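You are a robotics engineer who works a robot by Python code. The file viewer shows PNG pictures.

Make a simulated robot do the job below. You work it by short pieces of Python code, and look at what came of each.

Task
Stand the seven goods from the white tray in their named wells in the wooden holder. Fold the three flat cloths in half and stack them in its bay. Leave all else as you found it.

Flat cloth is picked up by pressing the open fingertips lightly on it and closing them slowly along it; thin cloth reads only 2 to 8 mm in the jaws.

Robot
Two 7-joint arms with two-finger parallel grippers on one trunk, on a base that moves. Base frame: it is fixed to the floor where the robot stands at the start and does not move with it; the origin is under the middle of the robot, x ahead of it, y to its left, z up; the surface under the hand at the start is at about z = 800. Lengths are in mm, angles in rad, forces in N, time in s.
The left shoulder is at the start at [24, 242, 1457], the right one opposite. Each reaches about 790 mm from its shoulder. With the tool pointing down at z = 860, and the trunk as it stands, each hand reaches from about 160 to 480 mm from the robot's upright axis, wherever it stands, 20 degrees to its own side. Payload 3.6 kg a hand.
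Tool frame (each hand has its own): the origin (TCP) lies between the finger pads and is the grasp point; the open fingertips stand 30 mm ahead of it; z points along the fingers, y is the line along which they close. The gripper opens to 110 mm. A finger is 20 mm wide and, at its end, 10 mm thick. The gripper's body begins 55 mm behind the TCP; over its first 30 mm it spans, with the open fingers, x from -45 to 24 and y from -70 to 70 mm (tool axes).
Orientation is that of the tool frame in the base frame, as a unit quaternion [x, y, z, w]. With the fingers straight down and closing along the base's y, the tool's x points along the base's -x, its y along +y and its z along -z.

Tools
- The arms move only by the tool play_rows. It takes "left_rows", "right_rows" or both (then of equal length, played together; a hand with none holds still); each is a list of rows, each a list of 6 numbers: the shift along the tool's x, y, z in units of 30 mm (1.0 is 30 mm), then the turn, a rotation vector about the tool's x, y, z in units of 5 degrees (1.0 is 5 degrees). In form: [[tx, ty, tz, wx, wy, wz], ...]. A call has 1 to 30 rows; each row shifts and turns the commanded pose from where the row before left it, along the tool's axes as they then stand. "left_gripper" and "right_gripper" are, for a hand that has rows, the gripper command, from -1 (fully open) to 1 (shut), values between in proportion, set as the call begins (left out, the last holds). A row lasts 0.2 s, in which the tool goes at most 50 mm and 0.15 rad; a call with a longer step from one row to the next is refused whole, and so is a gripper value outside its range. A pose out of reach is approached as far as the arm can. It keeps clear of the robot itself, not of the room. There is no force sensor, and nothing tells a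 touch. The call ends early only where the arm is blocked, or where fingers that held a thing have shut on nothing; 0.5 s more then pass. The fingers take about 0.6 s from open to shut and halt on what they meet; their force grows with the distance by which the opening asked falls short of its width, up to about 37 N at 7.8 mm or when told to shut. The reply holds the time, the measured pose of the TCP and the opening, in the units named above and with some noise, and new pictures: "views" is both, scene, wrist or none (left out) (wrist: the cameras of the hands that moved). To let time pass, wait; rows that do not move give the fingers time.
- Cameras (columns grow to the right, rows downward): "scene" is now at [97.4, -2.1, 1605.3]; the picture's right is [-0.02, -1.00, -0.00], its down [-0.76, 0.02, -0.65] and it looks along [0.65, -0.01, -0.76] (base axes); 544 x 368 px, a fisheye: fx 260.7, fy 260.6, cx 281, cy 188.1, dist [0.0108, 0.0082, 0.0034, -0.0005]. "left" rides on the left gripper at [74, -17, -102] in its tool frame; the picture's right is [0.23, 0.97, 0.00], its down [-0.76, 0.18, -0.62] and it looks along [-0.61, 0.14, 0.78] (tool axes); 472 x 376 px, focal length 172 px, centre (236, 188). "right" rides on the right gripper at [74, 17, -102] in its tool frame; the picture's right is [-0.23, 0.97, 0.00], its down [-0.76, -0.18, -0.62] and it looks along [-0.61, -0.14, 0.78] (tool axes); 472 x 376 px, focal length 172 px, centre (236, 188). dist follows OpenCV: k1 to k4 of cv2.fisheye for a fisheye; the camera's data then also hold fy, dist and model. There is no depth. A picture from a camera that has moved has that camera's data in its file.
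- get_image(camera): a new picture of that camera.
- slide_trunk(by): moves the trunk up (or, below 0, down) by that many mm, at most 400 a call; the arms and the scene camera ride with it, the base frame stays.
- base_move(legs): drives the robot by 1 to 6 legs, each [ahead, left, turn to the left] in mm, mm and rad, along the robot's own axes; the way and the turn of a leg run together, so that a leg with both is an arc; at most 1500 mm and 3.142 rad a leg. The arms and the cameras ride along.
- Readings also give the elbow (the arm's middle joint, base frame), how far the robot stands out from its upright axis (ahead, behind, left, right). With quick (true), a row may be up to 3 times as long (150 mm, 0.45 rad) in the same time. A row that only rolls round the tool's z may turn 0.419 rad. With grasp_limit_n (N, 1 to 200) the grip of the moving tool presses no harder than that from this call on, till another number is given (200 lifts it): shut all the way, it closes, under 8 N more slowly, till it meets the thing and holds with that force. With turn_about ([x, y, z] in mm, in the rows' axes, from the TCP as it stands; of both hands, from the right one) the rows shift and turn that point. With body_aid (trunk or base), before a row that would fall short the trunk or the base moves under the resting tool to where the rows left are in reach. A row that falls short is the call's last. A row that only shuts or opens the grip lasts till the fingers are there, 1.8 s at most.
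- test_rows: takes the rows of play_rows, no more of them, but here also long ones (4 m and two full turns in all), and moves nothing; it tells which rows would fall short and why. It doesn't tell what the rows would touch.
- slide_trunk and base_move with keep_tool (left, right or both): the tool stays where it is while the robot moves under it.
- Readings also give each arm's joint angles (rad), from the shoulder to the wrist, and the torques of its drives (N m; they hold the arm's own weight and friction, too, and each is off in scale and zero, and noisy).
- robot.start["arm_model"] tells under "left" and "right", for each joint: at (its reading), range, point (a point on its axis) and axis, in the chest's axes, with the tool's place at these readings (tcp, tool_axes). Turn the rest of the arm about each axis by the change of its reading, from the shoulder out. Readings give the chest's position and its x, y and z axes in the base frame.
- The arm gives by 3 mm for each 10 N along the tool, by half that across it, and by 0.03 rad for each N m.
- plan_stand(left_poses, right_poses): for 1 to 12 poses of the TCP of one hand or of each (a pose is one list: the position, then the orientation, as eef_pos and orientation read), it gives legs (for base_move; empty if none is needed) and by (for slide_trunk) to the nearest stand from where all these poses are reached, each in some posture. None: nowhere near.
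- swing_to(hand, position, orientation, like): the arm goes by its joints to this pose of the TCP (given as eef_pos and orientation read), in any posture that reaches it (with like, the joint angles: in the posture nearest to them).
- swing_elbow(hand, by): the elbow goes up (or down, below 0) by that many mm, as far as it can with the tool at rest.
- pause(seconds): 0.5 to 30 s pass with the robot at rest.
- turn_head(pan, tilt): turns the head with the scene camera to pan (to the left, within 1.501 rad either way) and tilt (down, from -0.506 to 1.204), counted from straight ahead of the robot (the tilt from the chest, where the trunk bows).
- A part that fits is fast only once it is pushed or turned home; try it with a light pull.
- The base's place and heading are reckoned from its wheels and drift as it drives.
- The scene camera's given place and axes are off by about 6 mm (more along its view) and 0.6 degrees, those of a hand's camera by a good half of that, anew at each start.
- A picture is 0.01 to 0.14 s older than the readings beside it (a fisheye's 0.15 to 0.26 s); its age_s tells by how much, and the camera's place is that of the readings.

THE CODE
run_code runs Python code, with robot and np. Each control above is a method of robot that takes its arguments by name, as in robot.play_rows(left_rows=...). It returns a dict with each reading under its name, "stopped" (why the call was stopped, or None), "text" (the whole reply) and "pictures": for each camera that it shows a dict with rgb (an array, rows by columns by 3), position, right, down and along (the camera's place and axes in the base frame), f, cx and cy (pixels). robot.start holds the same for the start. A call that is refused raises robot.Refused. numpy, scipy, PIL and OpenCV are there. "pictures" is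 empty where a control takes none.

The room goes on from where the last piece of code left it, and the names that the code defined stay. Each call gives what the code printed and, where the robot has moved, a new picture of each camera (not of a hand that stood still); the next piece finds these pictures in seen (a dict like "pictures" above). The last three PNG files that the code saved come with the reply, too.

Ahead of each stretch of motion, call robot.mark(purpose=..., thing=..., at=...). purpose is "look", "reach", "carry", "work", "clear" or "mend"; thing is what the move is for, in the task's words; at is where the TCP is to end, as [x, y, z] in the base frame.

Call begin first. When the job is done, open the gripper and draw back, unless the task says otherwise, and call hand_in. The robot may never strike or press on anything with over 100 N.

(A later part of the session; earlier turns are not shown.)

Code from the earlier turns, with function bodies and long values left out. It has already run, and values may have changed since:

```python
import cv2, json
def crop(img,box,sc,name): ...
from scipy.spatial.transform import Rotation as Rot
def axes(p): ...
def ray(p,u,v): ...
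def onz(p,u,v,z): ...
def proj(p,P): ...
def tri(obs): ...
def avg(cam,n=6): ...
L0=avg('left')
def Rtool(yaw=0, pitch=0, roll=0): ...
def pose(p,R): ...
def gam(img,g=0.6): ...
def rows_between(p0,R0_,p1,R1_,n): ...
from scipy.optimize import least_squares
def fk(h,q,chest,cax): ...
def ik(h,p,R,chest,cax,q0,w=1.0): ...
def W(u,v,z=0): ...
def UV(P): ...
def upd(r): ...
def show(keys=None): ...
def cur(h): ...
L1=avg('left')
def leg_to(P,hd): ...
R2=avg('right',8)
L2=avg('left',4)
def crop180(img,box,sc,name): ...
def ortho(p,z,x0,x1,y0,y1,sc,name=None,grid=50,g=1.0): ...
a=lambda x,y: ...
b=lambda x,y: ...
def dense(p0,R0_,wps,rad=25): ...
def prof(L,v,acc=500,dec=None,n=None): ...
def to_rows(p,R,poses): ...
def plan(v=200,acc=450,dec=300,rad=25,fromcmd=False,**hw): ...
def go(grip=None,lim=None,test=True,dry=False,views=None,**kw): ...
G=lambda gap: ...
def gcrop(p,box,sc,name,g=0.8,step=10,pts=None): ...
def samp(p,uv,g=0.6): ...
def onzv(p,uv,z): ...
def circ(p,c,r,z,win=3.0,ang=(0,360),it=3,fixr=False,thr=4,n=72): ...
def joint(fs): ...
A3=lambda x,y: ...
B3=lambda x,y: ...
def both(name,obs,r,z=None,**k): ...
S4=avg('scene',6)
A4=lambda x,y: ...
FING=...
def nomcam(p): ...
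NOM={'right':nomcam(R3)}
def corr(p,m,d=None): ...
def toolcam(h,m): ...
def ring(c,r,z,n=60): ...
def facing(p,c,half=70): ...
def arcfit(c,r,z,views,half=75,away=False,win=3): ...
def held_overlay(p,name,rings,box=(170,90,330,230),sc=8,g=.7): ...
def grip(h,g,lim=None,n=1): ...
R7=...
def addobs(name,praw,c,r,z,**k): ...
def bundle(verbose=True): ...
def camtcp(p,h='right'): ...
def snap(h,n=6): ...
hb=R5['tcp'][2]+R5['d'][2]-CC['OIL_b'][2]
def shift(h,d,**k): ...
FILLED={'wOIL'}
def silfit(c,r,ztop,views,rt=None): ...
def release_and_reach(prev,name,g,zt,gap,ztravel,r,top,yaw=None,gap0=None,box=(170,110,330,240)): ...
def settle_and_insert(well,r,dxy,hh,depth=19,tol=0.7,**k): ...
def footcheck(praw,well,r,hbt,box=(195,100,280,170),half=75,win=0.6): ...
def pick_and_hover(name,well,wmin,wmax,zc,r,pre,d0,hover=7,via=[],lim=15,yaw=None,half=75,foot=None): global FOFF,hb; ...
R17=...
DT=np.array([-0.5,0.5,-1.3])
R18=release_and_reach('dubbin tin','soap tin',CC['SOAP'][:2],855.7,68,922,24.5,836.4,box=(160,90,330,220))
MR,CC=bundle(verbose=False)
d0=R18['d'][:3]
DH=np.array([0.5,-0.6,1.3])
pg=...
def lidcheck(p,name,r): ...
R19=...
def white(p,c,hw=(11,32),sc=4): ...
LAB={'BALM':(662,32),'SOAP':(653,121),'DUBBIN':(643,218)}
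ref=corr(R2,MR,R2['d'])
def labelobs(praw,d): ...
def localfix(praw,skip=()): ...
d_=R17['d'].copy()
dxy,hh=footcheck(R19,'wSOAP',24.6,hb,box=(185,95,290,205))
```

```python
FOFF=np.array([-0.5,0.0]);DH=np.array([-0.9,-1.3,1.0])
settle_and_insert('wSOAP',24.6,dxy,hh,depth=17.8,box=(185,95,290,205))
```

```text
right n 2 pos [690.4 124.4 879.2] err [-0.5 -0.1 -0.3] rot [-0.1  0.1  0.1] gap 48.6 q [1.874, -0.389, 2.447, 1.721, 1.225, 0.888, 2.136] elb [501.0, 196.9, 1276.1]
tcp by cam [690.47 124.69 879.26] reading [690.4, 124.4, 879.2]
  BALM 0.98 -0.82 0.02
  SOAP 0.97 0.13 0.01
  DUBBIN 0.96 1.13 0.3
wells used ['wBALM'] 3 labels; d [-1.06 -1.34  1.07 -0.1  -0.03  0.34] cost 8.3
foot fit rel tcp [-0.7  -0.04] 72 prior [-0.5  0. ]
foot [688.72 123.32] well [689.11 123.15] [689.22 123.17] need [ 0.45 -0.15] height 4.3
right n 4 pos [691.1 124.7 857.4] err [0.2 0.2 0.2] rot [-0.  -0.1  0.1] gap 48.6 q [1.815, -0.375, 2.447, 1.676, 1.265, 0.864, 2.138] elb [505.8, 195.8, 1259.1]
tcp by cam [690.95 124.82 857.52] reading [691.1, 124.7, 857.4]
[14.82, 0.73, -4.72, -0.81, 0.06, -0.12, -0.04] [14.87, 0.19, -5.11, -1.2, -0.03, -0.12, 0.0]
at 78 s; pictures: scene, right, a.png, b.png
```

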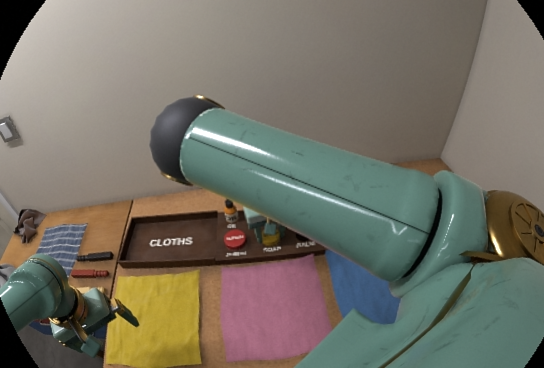

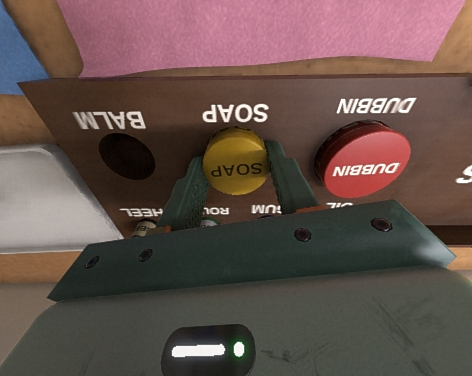

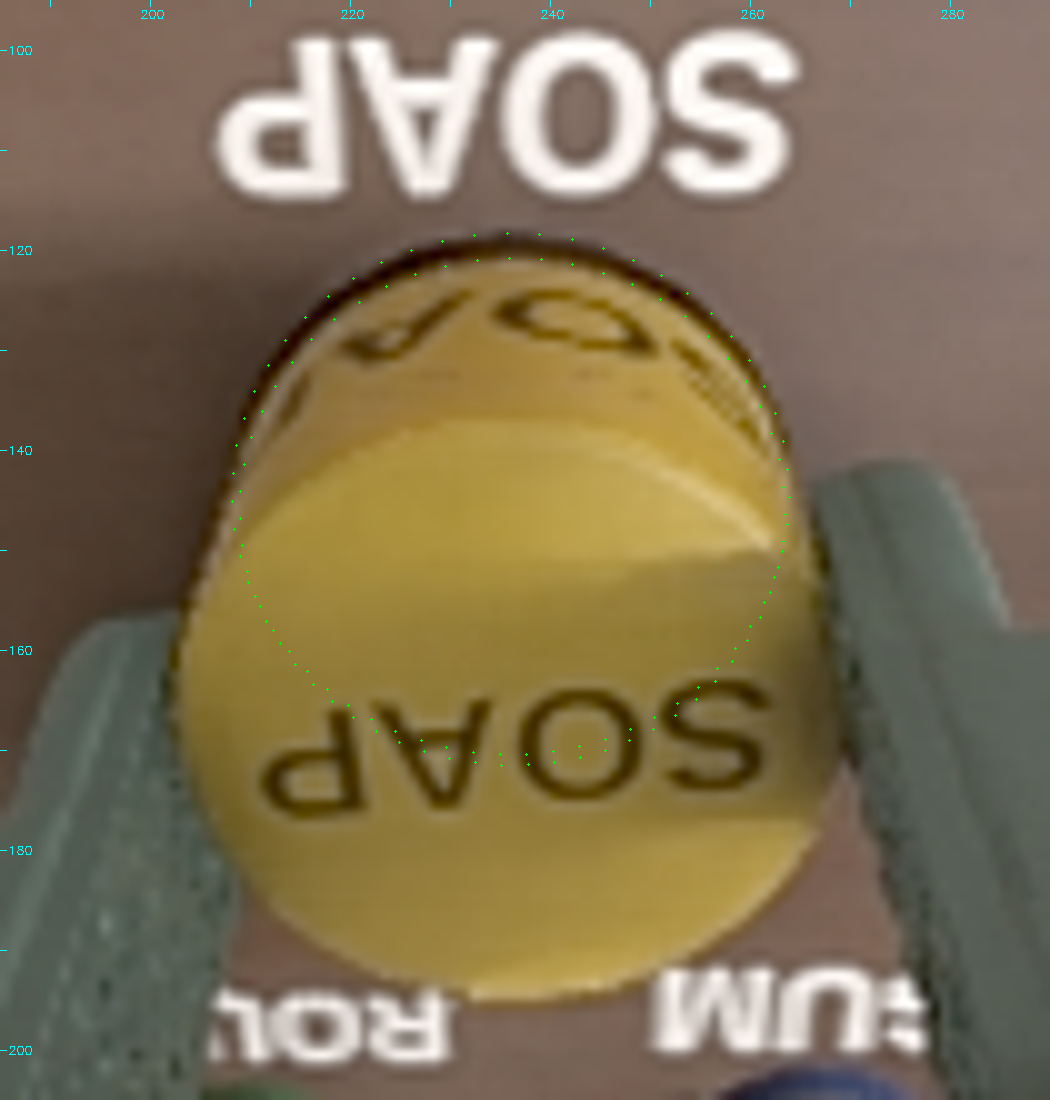

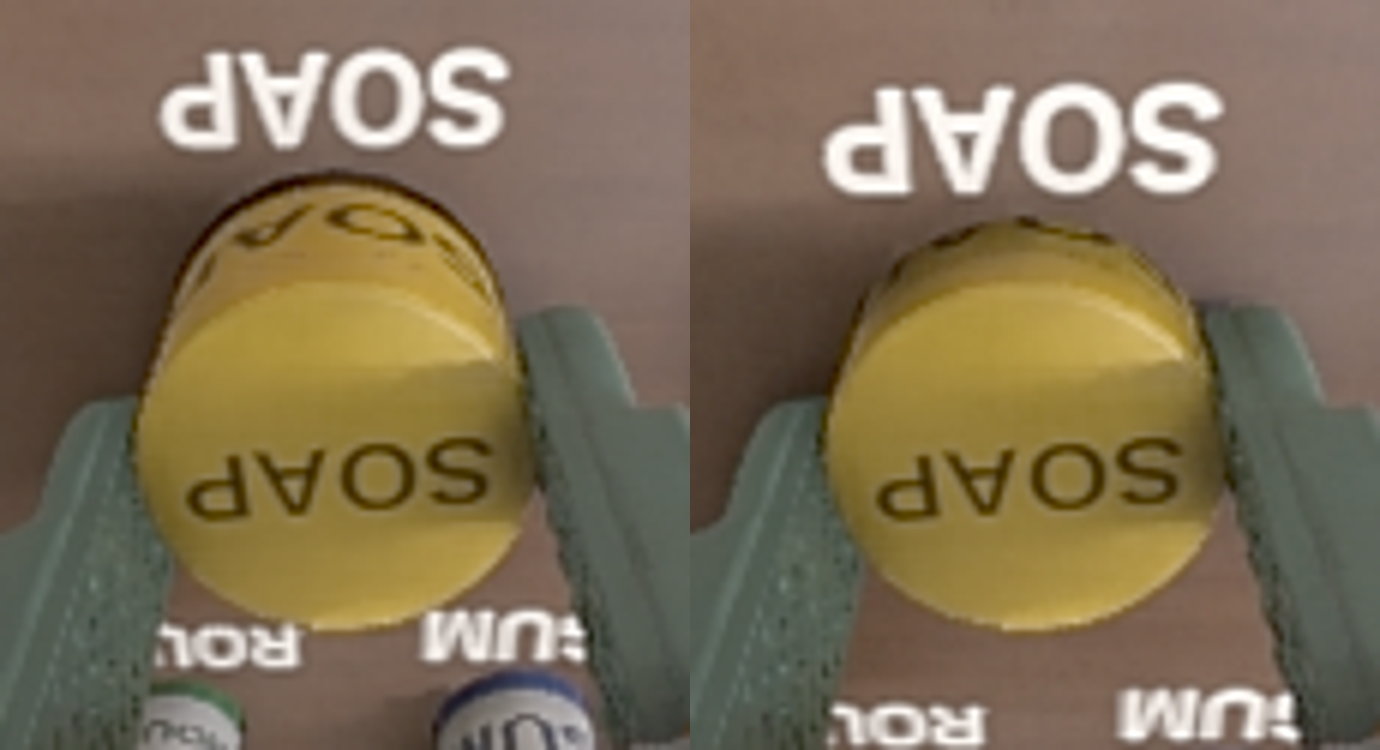

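```python
FILLED.add('wSOAP');DT=np.array([-1.0,-0.2,-1.3])
R20=release_and_reach('soap tin','balm jar',CC['BALM'][:2],859.5,62,912,20.7,845.8,box=(160,90,330,220))
c=corr(R20,MR);q=circ(c,CC['BALM'][:2]-DT[:2],20.7,847.1);print(q['c'],q['r'],q['n'])
```

```text
gap 109.8 62.3 t 78.8
right n 13 pos [ 753.2 -170.3  860. ] err [0.2 0.5 0.5] rot [-0.3 -0.   0.1] gap 62.3 q [1.719, 0.323, 2.253, 1.566, 1.239, 1.018, 1.443] elb [638.0, 23.0, 1234.0]
tcp by cam [ 753.19 -170.23  860.09] reading [753.2, -170.3, 860.0]
foot rel tcp [ 1.3 -3. ] 40
[ 753.22736659 -172.66306797] 20.722497427796664 62
at 82 s; pictures: scene, right, a.png
```

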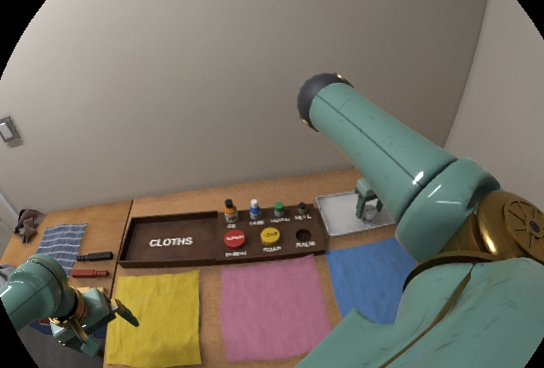

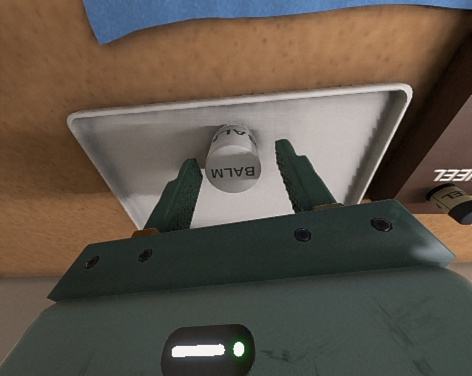

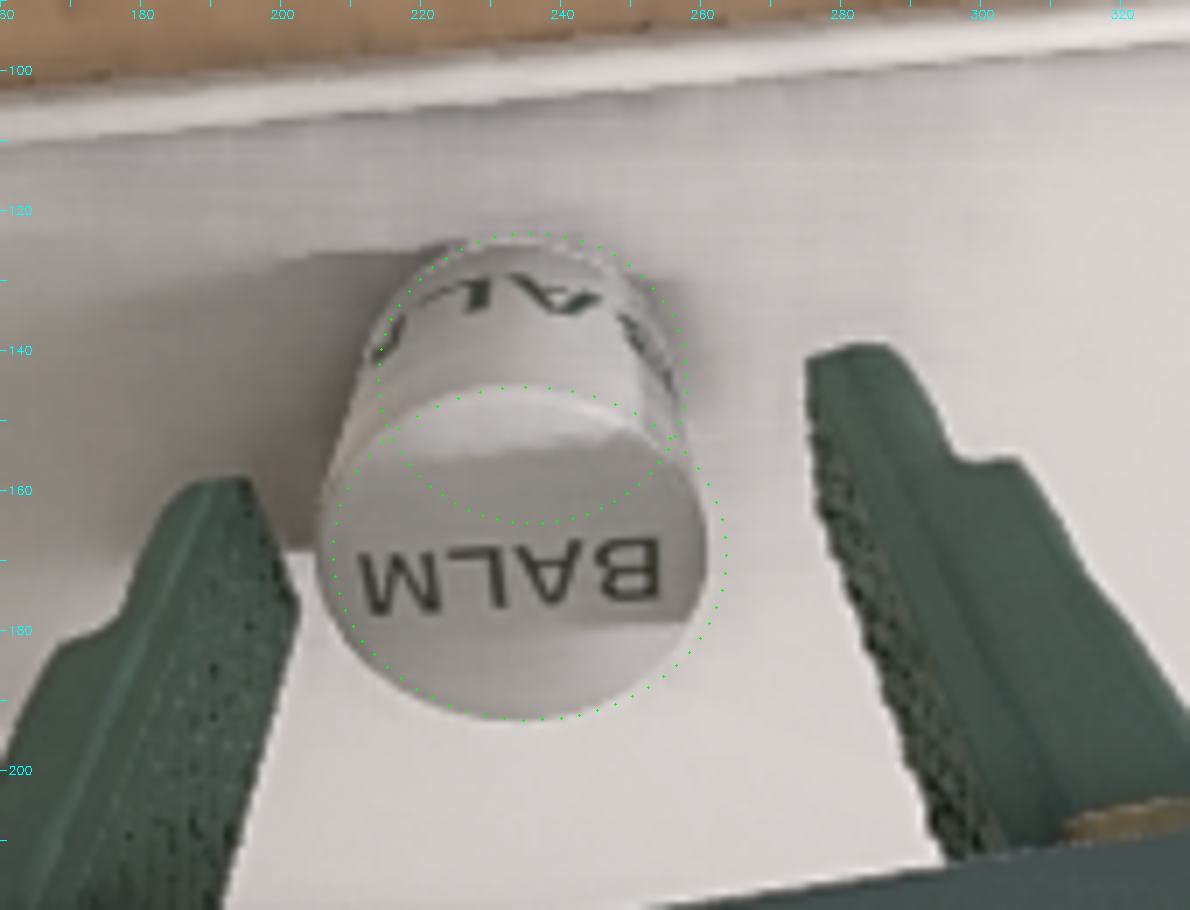

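```python
DH=np.array([-1.1,-0.6,0.4])
pg=pick_and_hover('balm jar','wBALM',38,44,850,20.6,R20,np.array([-1.3,1.7,-1.2]),hover=9,lim=15,foot=np.array([753.4,-172.7]))
if pg is not None:
    R21=snap('right',8);dxy,hh=footcheck(R21,'wBALM',20.6,hb,box=(185,95,290,205));lidcheck(R21,'BALM',20.7)
```

```text
gap 109.8 40.7 t 83.4
tcp by cam [ 753.7  -170.05  860.35] reading [753.8, -170.4, 860.2]
foot in tool [ 1.3  -2.09 56.2 ]
right n 11 pos [696.2  34.  892.3] err [-0.4 -0.4  1.5] rot [0.2 0.  0.1] gap 40.7 q [1.862, -0.265, 2.34, 1.869, 1.339, 0.976, 1.768] elb [534.0, 173.9, 1276.8]
tcp by cam [696.13  34.1  892.21] reading [696.2, 34.0, 892.3]
  BALM 0.97 0.49 0.19
  SOAP 0.98 1.32 0.36
wells used [] 2 labels; d [-1.83 -0.8   0.26 -0.03  0.01  0.12] cost 2.3
foot fit rel tcp [-1.33  0.19] 72 prior [-1.25 -0.34]
foot [692.97  33.49] well [694.24  33.45] [693.96  33.38] need [ 1.13 -0.07] height 10.3
lid rel tcp [-1.17992457  0.2476329 ] 20.98245693271872 55
at 86 s; pictures: scene, right, a.png
```

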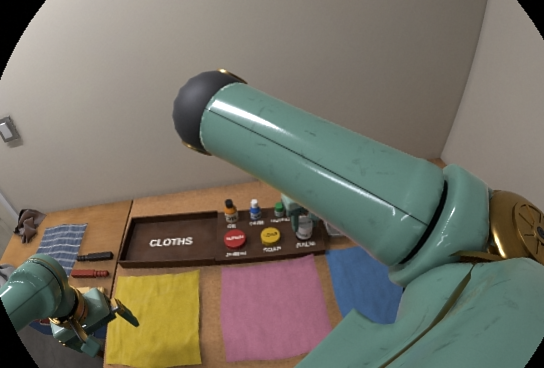

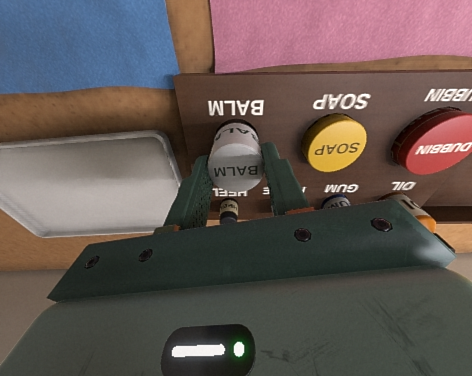

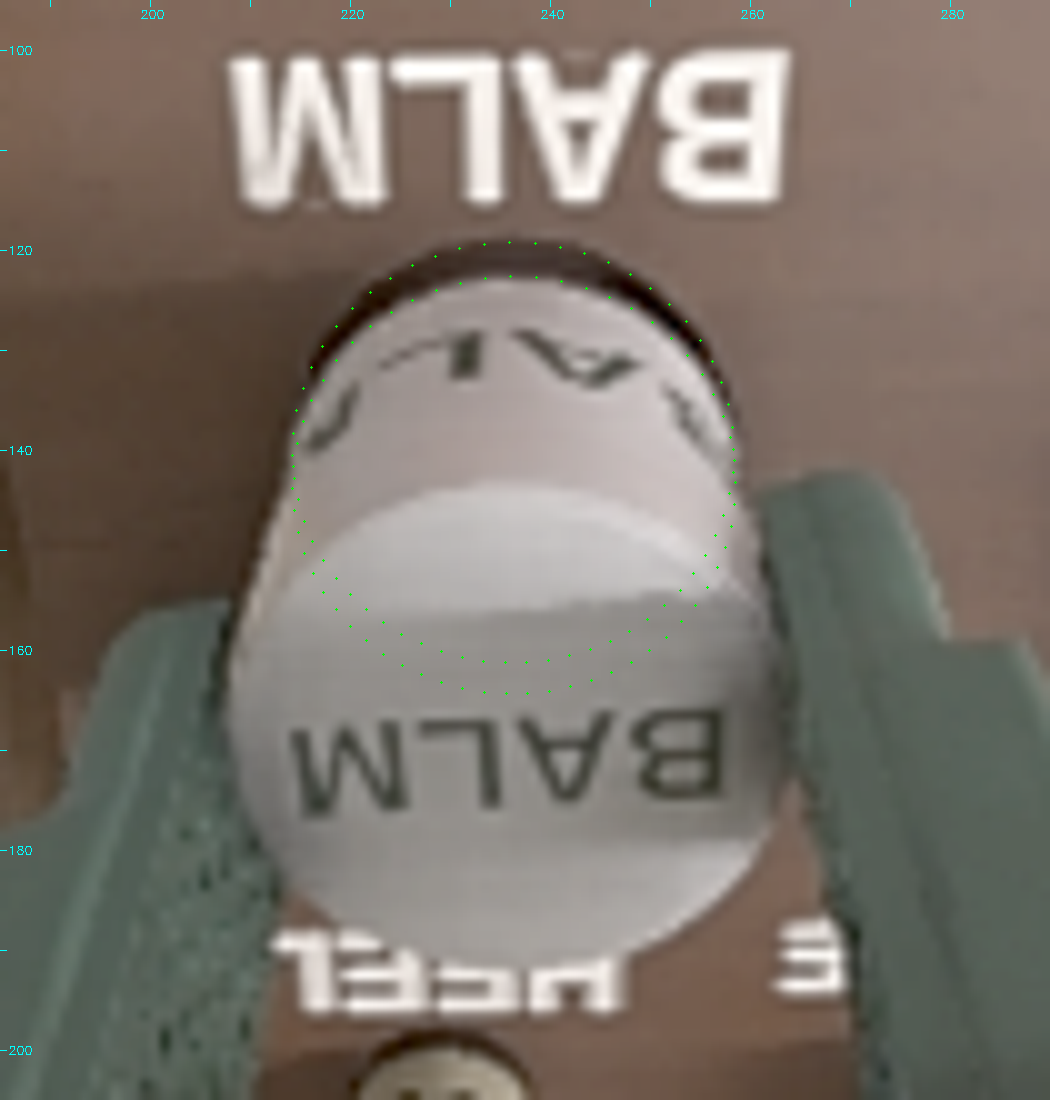

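```python
FOFF=np.array([-1.3,0.2]);DH=np.array([-1.8,-0.8,0.3])
settle_and_insert('wBALM',20.6,dxy,hh,depth=19,box=(185,95,290,205))
```

```text
right n 2 pos [697.3  34.1 885.8] err [ 0.   0.1 -0.6] rot [-0.  -0.   0.1] gap 40.7 q [1.845, -0.26, 2.342, 1.852, 1.349, 0.972, 1.77] elb [536.1, 173.2, 1271.1]
tcp by cam [697.39  34.34 885.68] reading [697.3, 34.1, 885.8]
  BALM 0.97 -0.54 -0.13
  SOAP 0.98 0.29 -0.1
wells used [] 2 labels; d [-1.62 -0.7   0.37 -0.02 -0.01  0.11] cost 2.1
foot fit rel tcp [-1.32  0.13] 72 prior [-1.3  0.2]
foot [694.46  33.77] well [694.24  33.45] [693.95  33.35] need [-0.37 -0.37] height 3.9
right n 5 pos [696.7  33.7 863.4] err [-0.3 -0.3  0.6] rot [-0.  -0.1  0. ] gap 40.7 q [1.785, -0.25, 2.353, 1.813, 1.401, 0.953, 1.765] elb [539.1, 171.8, 1253.0]
tcp by cam [696.5   33.81 863.38] reading [696.7, 33.7, 863.4]
[14.13, 0.48, -5.25, -0.21, 0.03, -0.11, -0.06] [13.11, 0.44, -5.27, -0.52, -0.05, -0.05, 0.0]
at 88 s; pictures: scene, right, a.png, b.png
```

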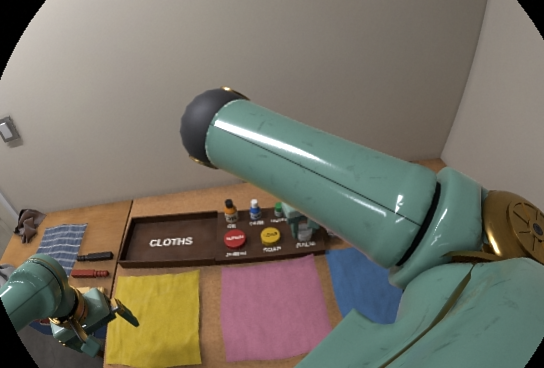

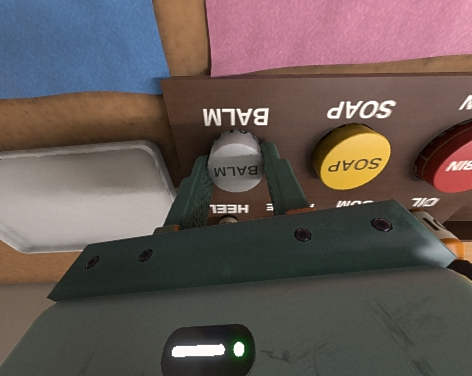

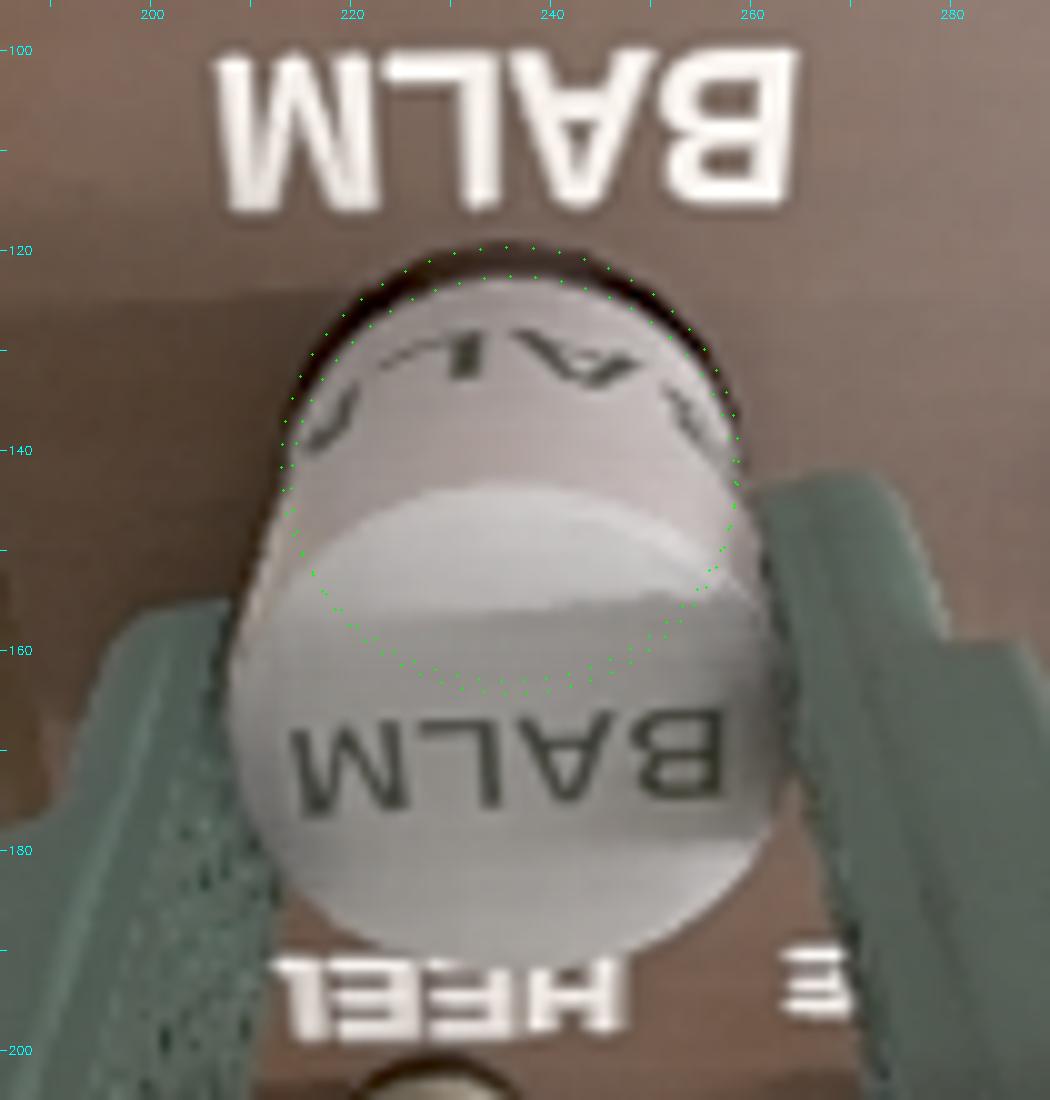

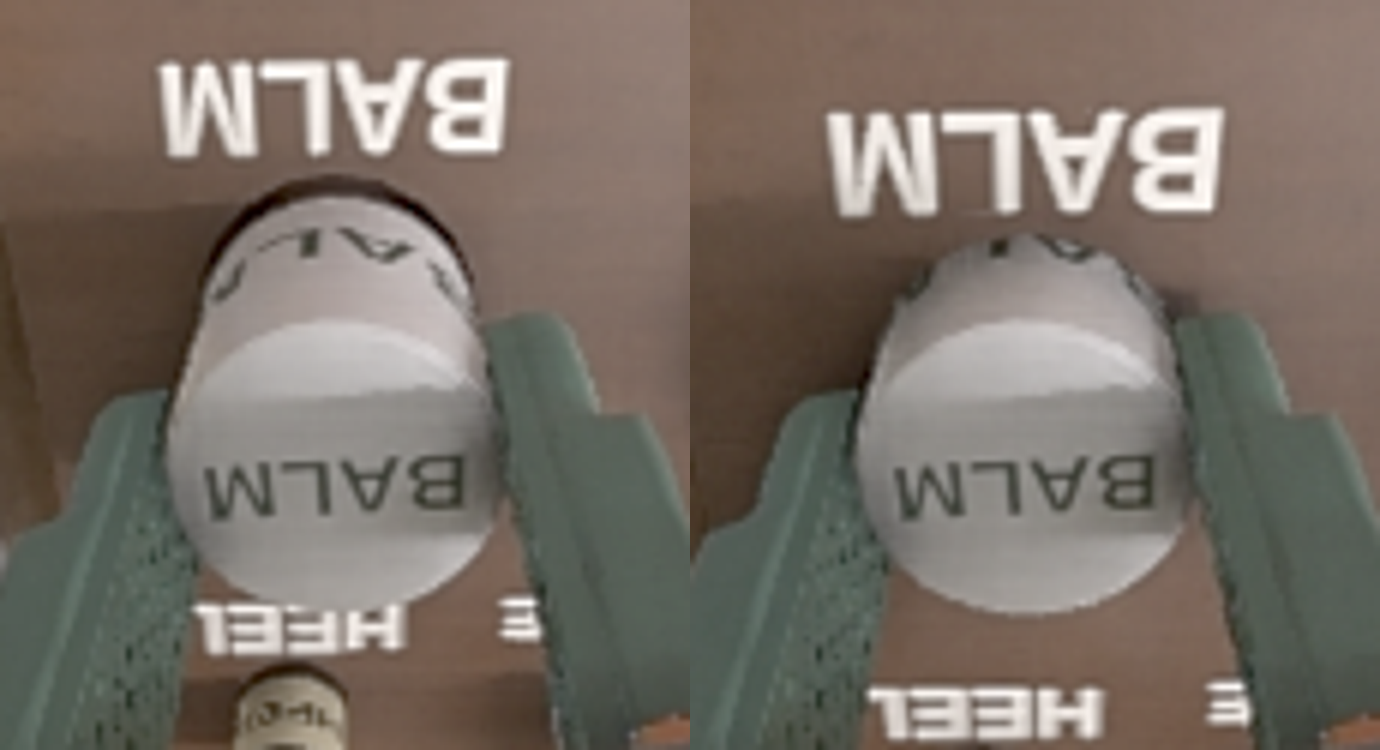

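```python
c17=corr(R17,MR,R17['d']);c7=corr(R7,MR,R7['d']);c2=corr(R2,MR,R2['d'])
ortho(c2,830,570,830,230,600,4,'a.png',grid=20,g=.55)
ortho(c7,830,570,830,230,600,4,'b.png',grid=20,g=.55)
ortho(S4,830,300,850,-320,620,1.6,'c.png',grid=50,g=.7)
```

```text
at 88 s; pictures: a.png, b.png, c.png
```

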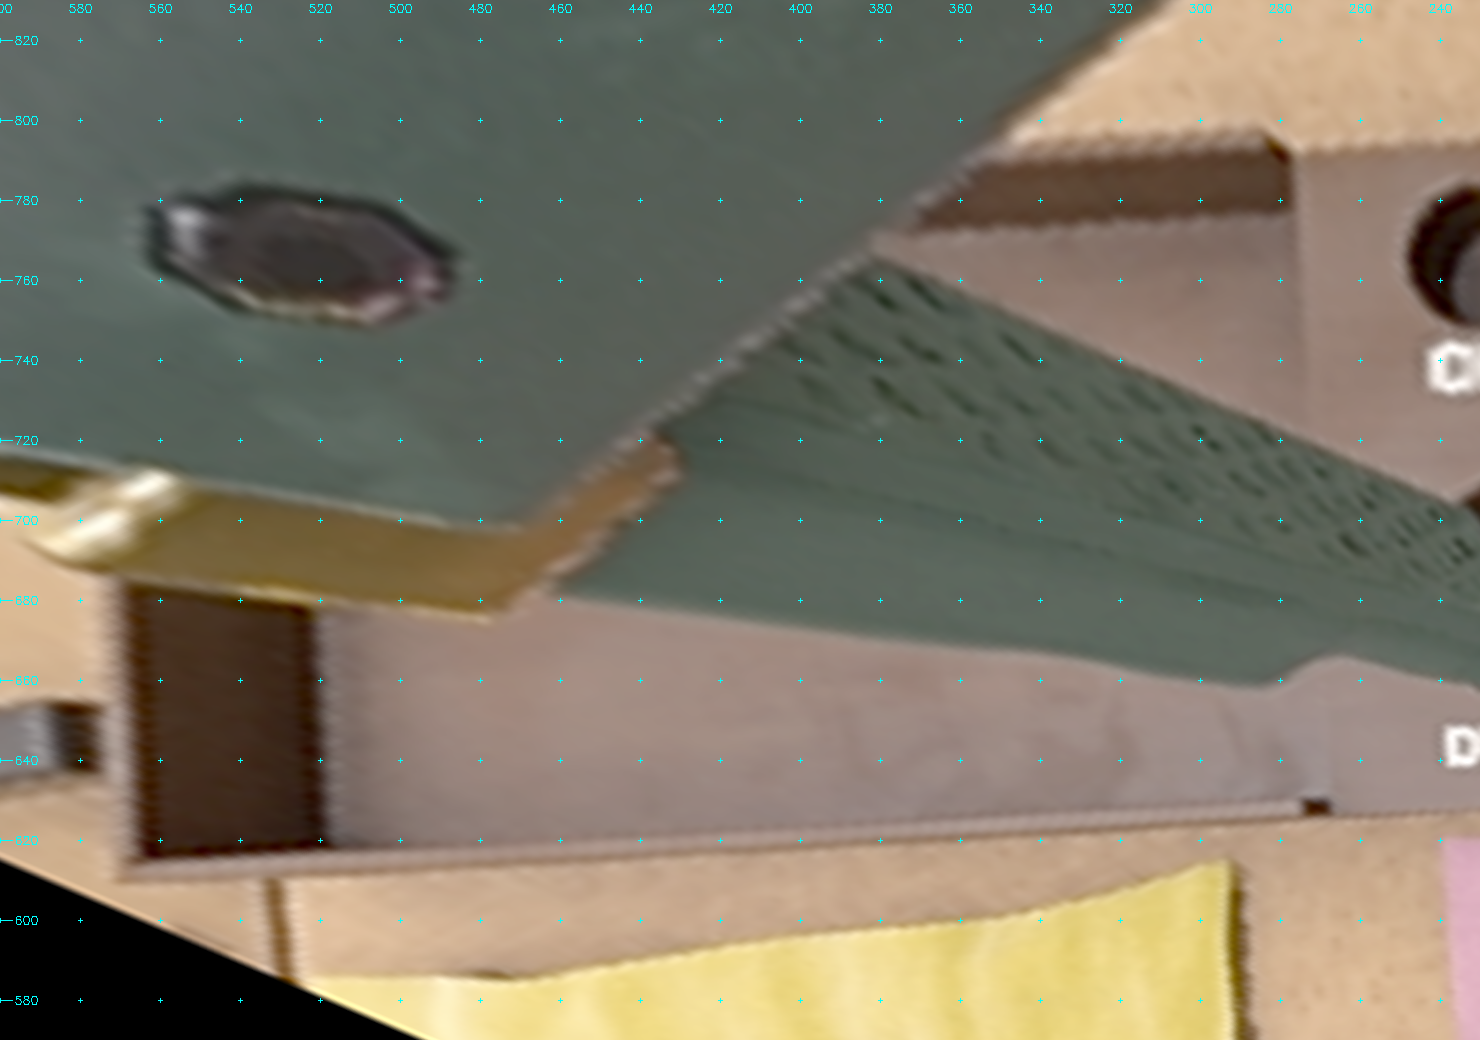

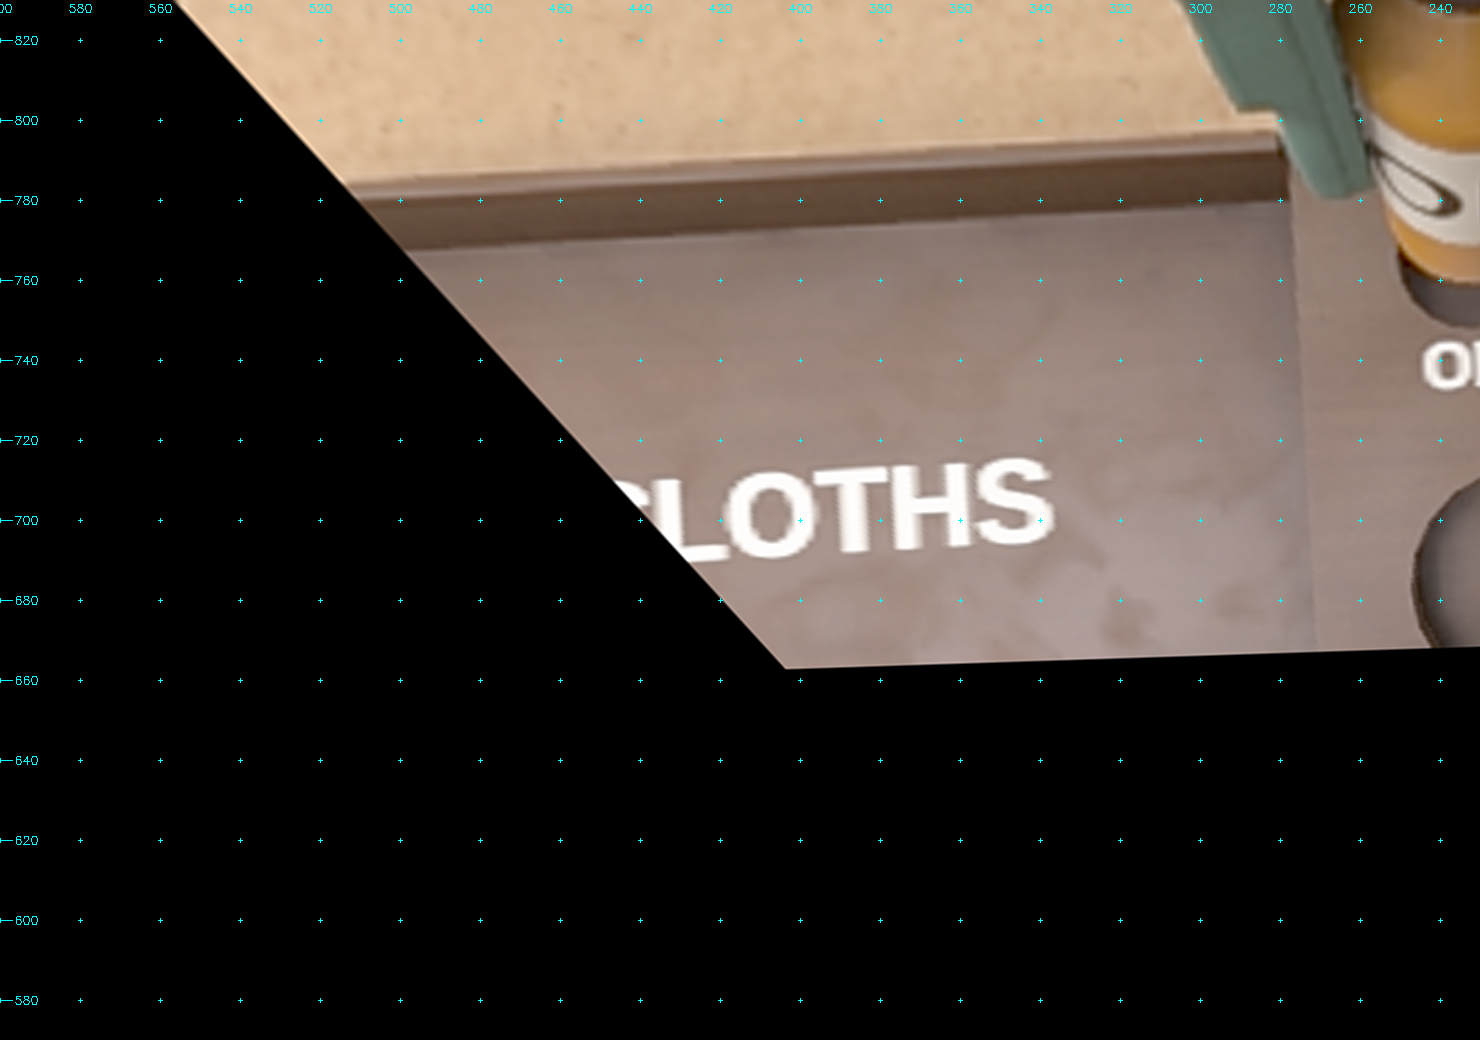

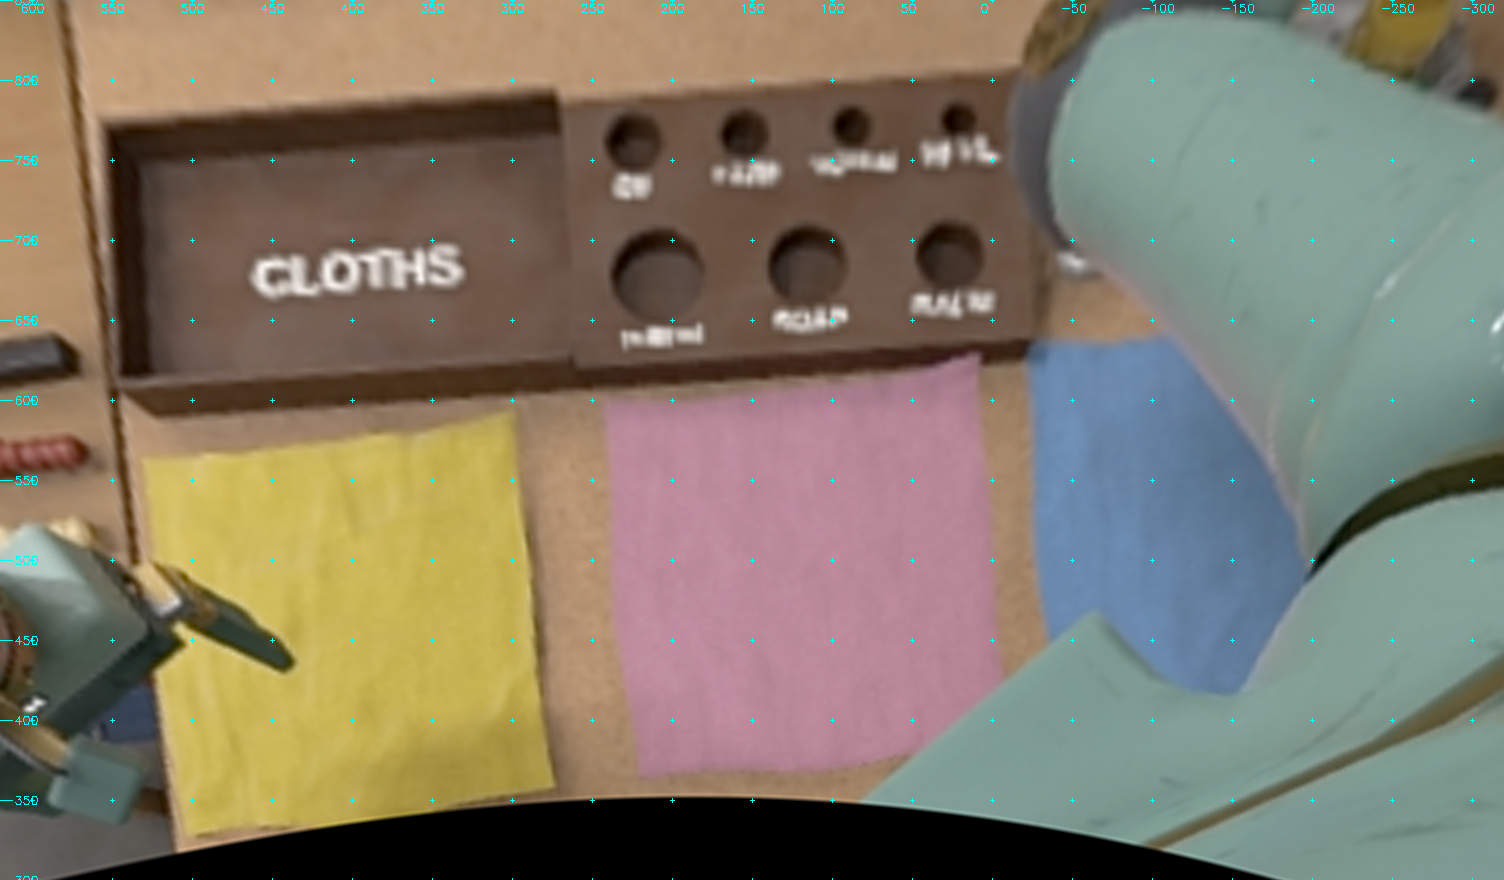

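```python
NOM['left']=nomcam(L0)
FING['left']=[(109.8,-1,1,172.8,144.2),(109.8,-1,-1,172.8,163.5),(109.8,1,1,296.5,170.0),(109.8,1,-1,288.3,185.5)]
def fl(m):
    tc=toolcam('left',m);return np.concatenate([m/[3.5,3.5,8,.2,.2,.2]]+[(proj(tc,[sx*9.45,sy*(gp/2+.92),30])-[u,v])/.5 for gp,sy,sx,u,v in FING['left']])
o=least_squares(fl,np.zeros(6));ML=o.x;print('left mount',np.round(ML,2),o.cost)
MM={'left':ML,'right':MR}
ortho(corr(L2,ML),802,310,640,260,580,4,'a.png',grid=20,g=1.0)
ortho(corr(L1,ML),802,310,700,-300,580,1.7,'b.png',grid=50,g=1.0)
def Rc(h,yaw,tilt=0):
    # closing direction along yaw, camera on the outer side, fingers leaning ahead by tilt
    Z=lambda a:Rot.from_euler('z',a,degrees=True).as_matrix()
    return Z(yaw)@Rot.from_euler('y',-tilt,degrees=True).as_matrix()@Rtool(90 if h=='right' else -90)
def tip2tcp(P,R): return np.array(P,float)-30*R[:,2]
def chest_at(P,hd):
    Z=Rot.from_euler('z',hd).as_matrix();return np.array([P[0],P[1],0])+Z@[37.2,0,1240.8],(Z@Rot.from_euler('y',.103).as_matrix()).T
def chk(P,hd,seq):
    ch,cax=chest_at(P,hd)
    for h in('left','right'):
        q=np.array([1.2,.6,-1.4,1.9,1.9,-1.8,0.3]) if h=='left' else np.array([1.2,.6,1.4,1.9,1.3,1.8,0.0])
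        for tips,yaw,tilt in seq:
            R=Rc(h,yaw,tilt);q,e=ik(h,tip2tcp(tips[h],R),R,ch,cax,q);print(h,tips[h],tilt,np.round(q,2),round(e,1),np.round(fk(h,q,ch,cax)[2][3]))
T=lambda l,r:dict(left=l,right=r)
print('blue');chk(W(170,-50),.1,[(T((530,-40,802),(545,-250,802)),5,0),(T((500,-40,960),(515,-250,960)),5,20)])
print('bay');chk(W(170,290),.1,[(T((495,225,802),(515,22,802)),5,0),(T((495,225,960),(515,22,960)),5,20),(T((460,525,802),(488,320,802)),7,0),(T((460,525,960),(488,320,960)),7,20),(T((810,520,950),(822,315,950)),3,30),(T((650,512,812),(662,308,812)),3,30)])
```

```text
left mount [ 0.37 -3.29 -6.43  0.02 -0.01  0.06] 0.9762526808236113
blue
left (530, -40, 802) 0 [ 1.07  0.08 -1.61  1.56  1.53 -1.8   0.5 ] 0.0 [ 464.  239. 1061.]
left (500, -40, 960) 20 [ 1.55  0.02 -1.74  2.1   1.76 -2.04  1.2 ] 0.0 [ 517.  226. 1196.]
right (545, -250, 802) 0 [ 1.76 -0.35  2.52  1.94  1.57  1.03 -0.35] 53.5 [ 545. -141. 1240.]
right (515, -250, 960) 20 [ 2.25 -0.35  2.52  2.46  1.63  1.17 -0.83] 65.1 [ 509. -145. 1382.]
bay
left (495, 225, 802) 0 [ 1.09 -0.17 -1.62  1.28  1.54 -1.76  0.45] 0.0 [ 421.  501. 1070.]
left (495, 225, 960) 20 [ 1.51 -0.17 -1.68  1.75  1.74 -2.02  1.02] 0.0 [ 467.  503. 1186.]
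left (460, 525, 802) 0 [ 1.19  0.78 -1.76  2.02  1.45 -1.51  0.25] 0.0 [ 354.  775. 1122.]
left (460, 525, 960) 20 [ 1.62  0.85 -1.84  2.46  1.55 -1.76  0.68] 14.6 [ 366.  794. 1220.]
left (810, 520, 950) 30 [ 1.53  0.33 -1.66  1.06  1.46 -1.18 -0.41] 0.0 [ 455.  659. 1194.]
left (650, 512, 812) 30 [ 1.21  0.59 -1.72  1.66  0.92 -1.24  0.14] 0.0 [ 392.  729. 1113.]
right (515, 22, 802) 0 [ 1.78 -0.35  2.52  1.97  1.68  0.84 -0.36] 5.5 [ 500.  196. 1247.]
right (515, 22, 960) 20 [ 2.27 -0.35  2.52  2.46  1.85  1.03 -0.89] 8.2 [ 461.  192. 1388.]
right (488, 320, 802) 0 [ 1.16 -0.35  2.52  0.08  0.13  1.79  1.27] 150.4 [ 449.  191. 1071.]
right (488, 320, 960) 20 [ 1.49 -0.35  2.52  0.08 -0.01  2.22  1.05] 248.1 [ 490.  195. 1162.]
right (822, 315, 950) 30 [ 1.54 -0.35  2.52  0.08  0.06  1.16  1.7 ] 32.0 [ 494.  195. 1176.]
right (662, 308, 812) 30 [ 1.24 -0.35  2.52  0.08  0.08  1.12  1.72] 118.0 [ 463.  192. 1093.]
at 88 s; pictures: a.png, b.png
```

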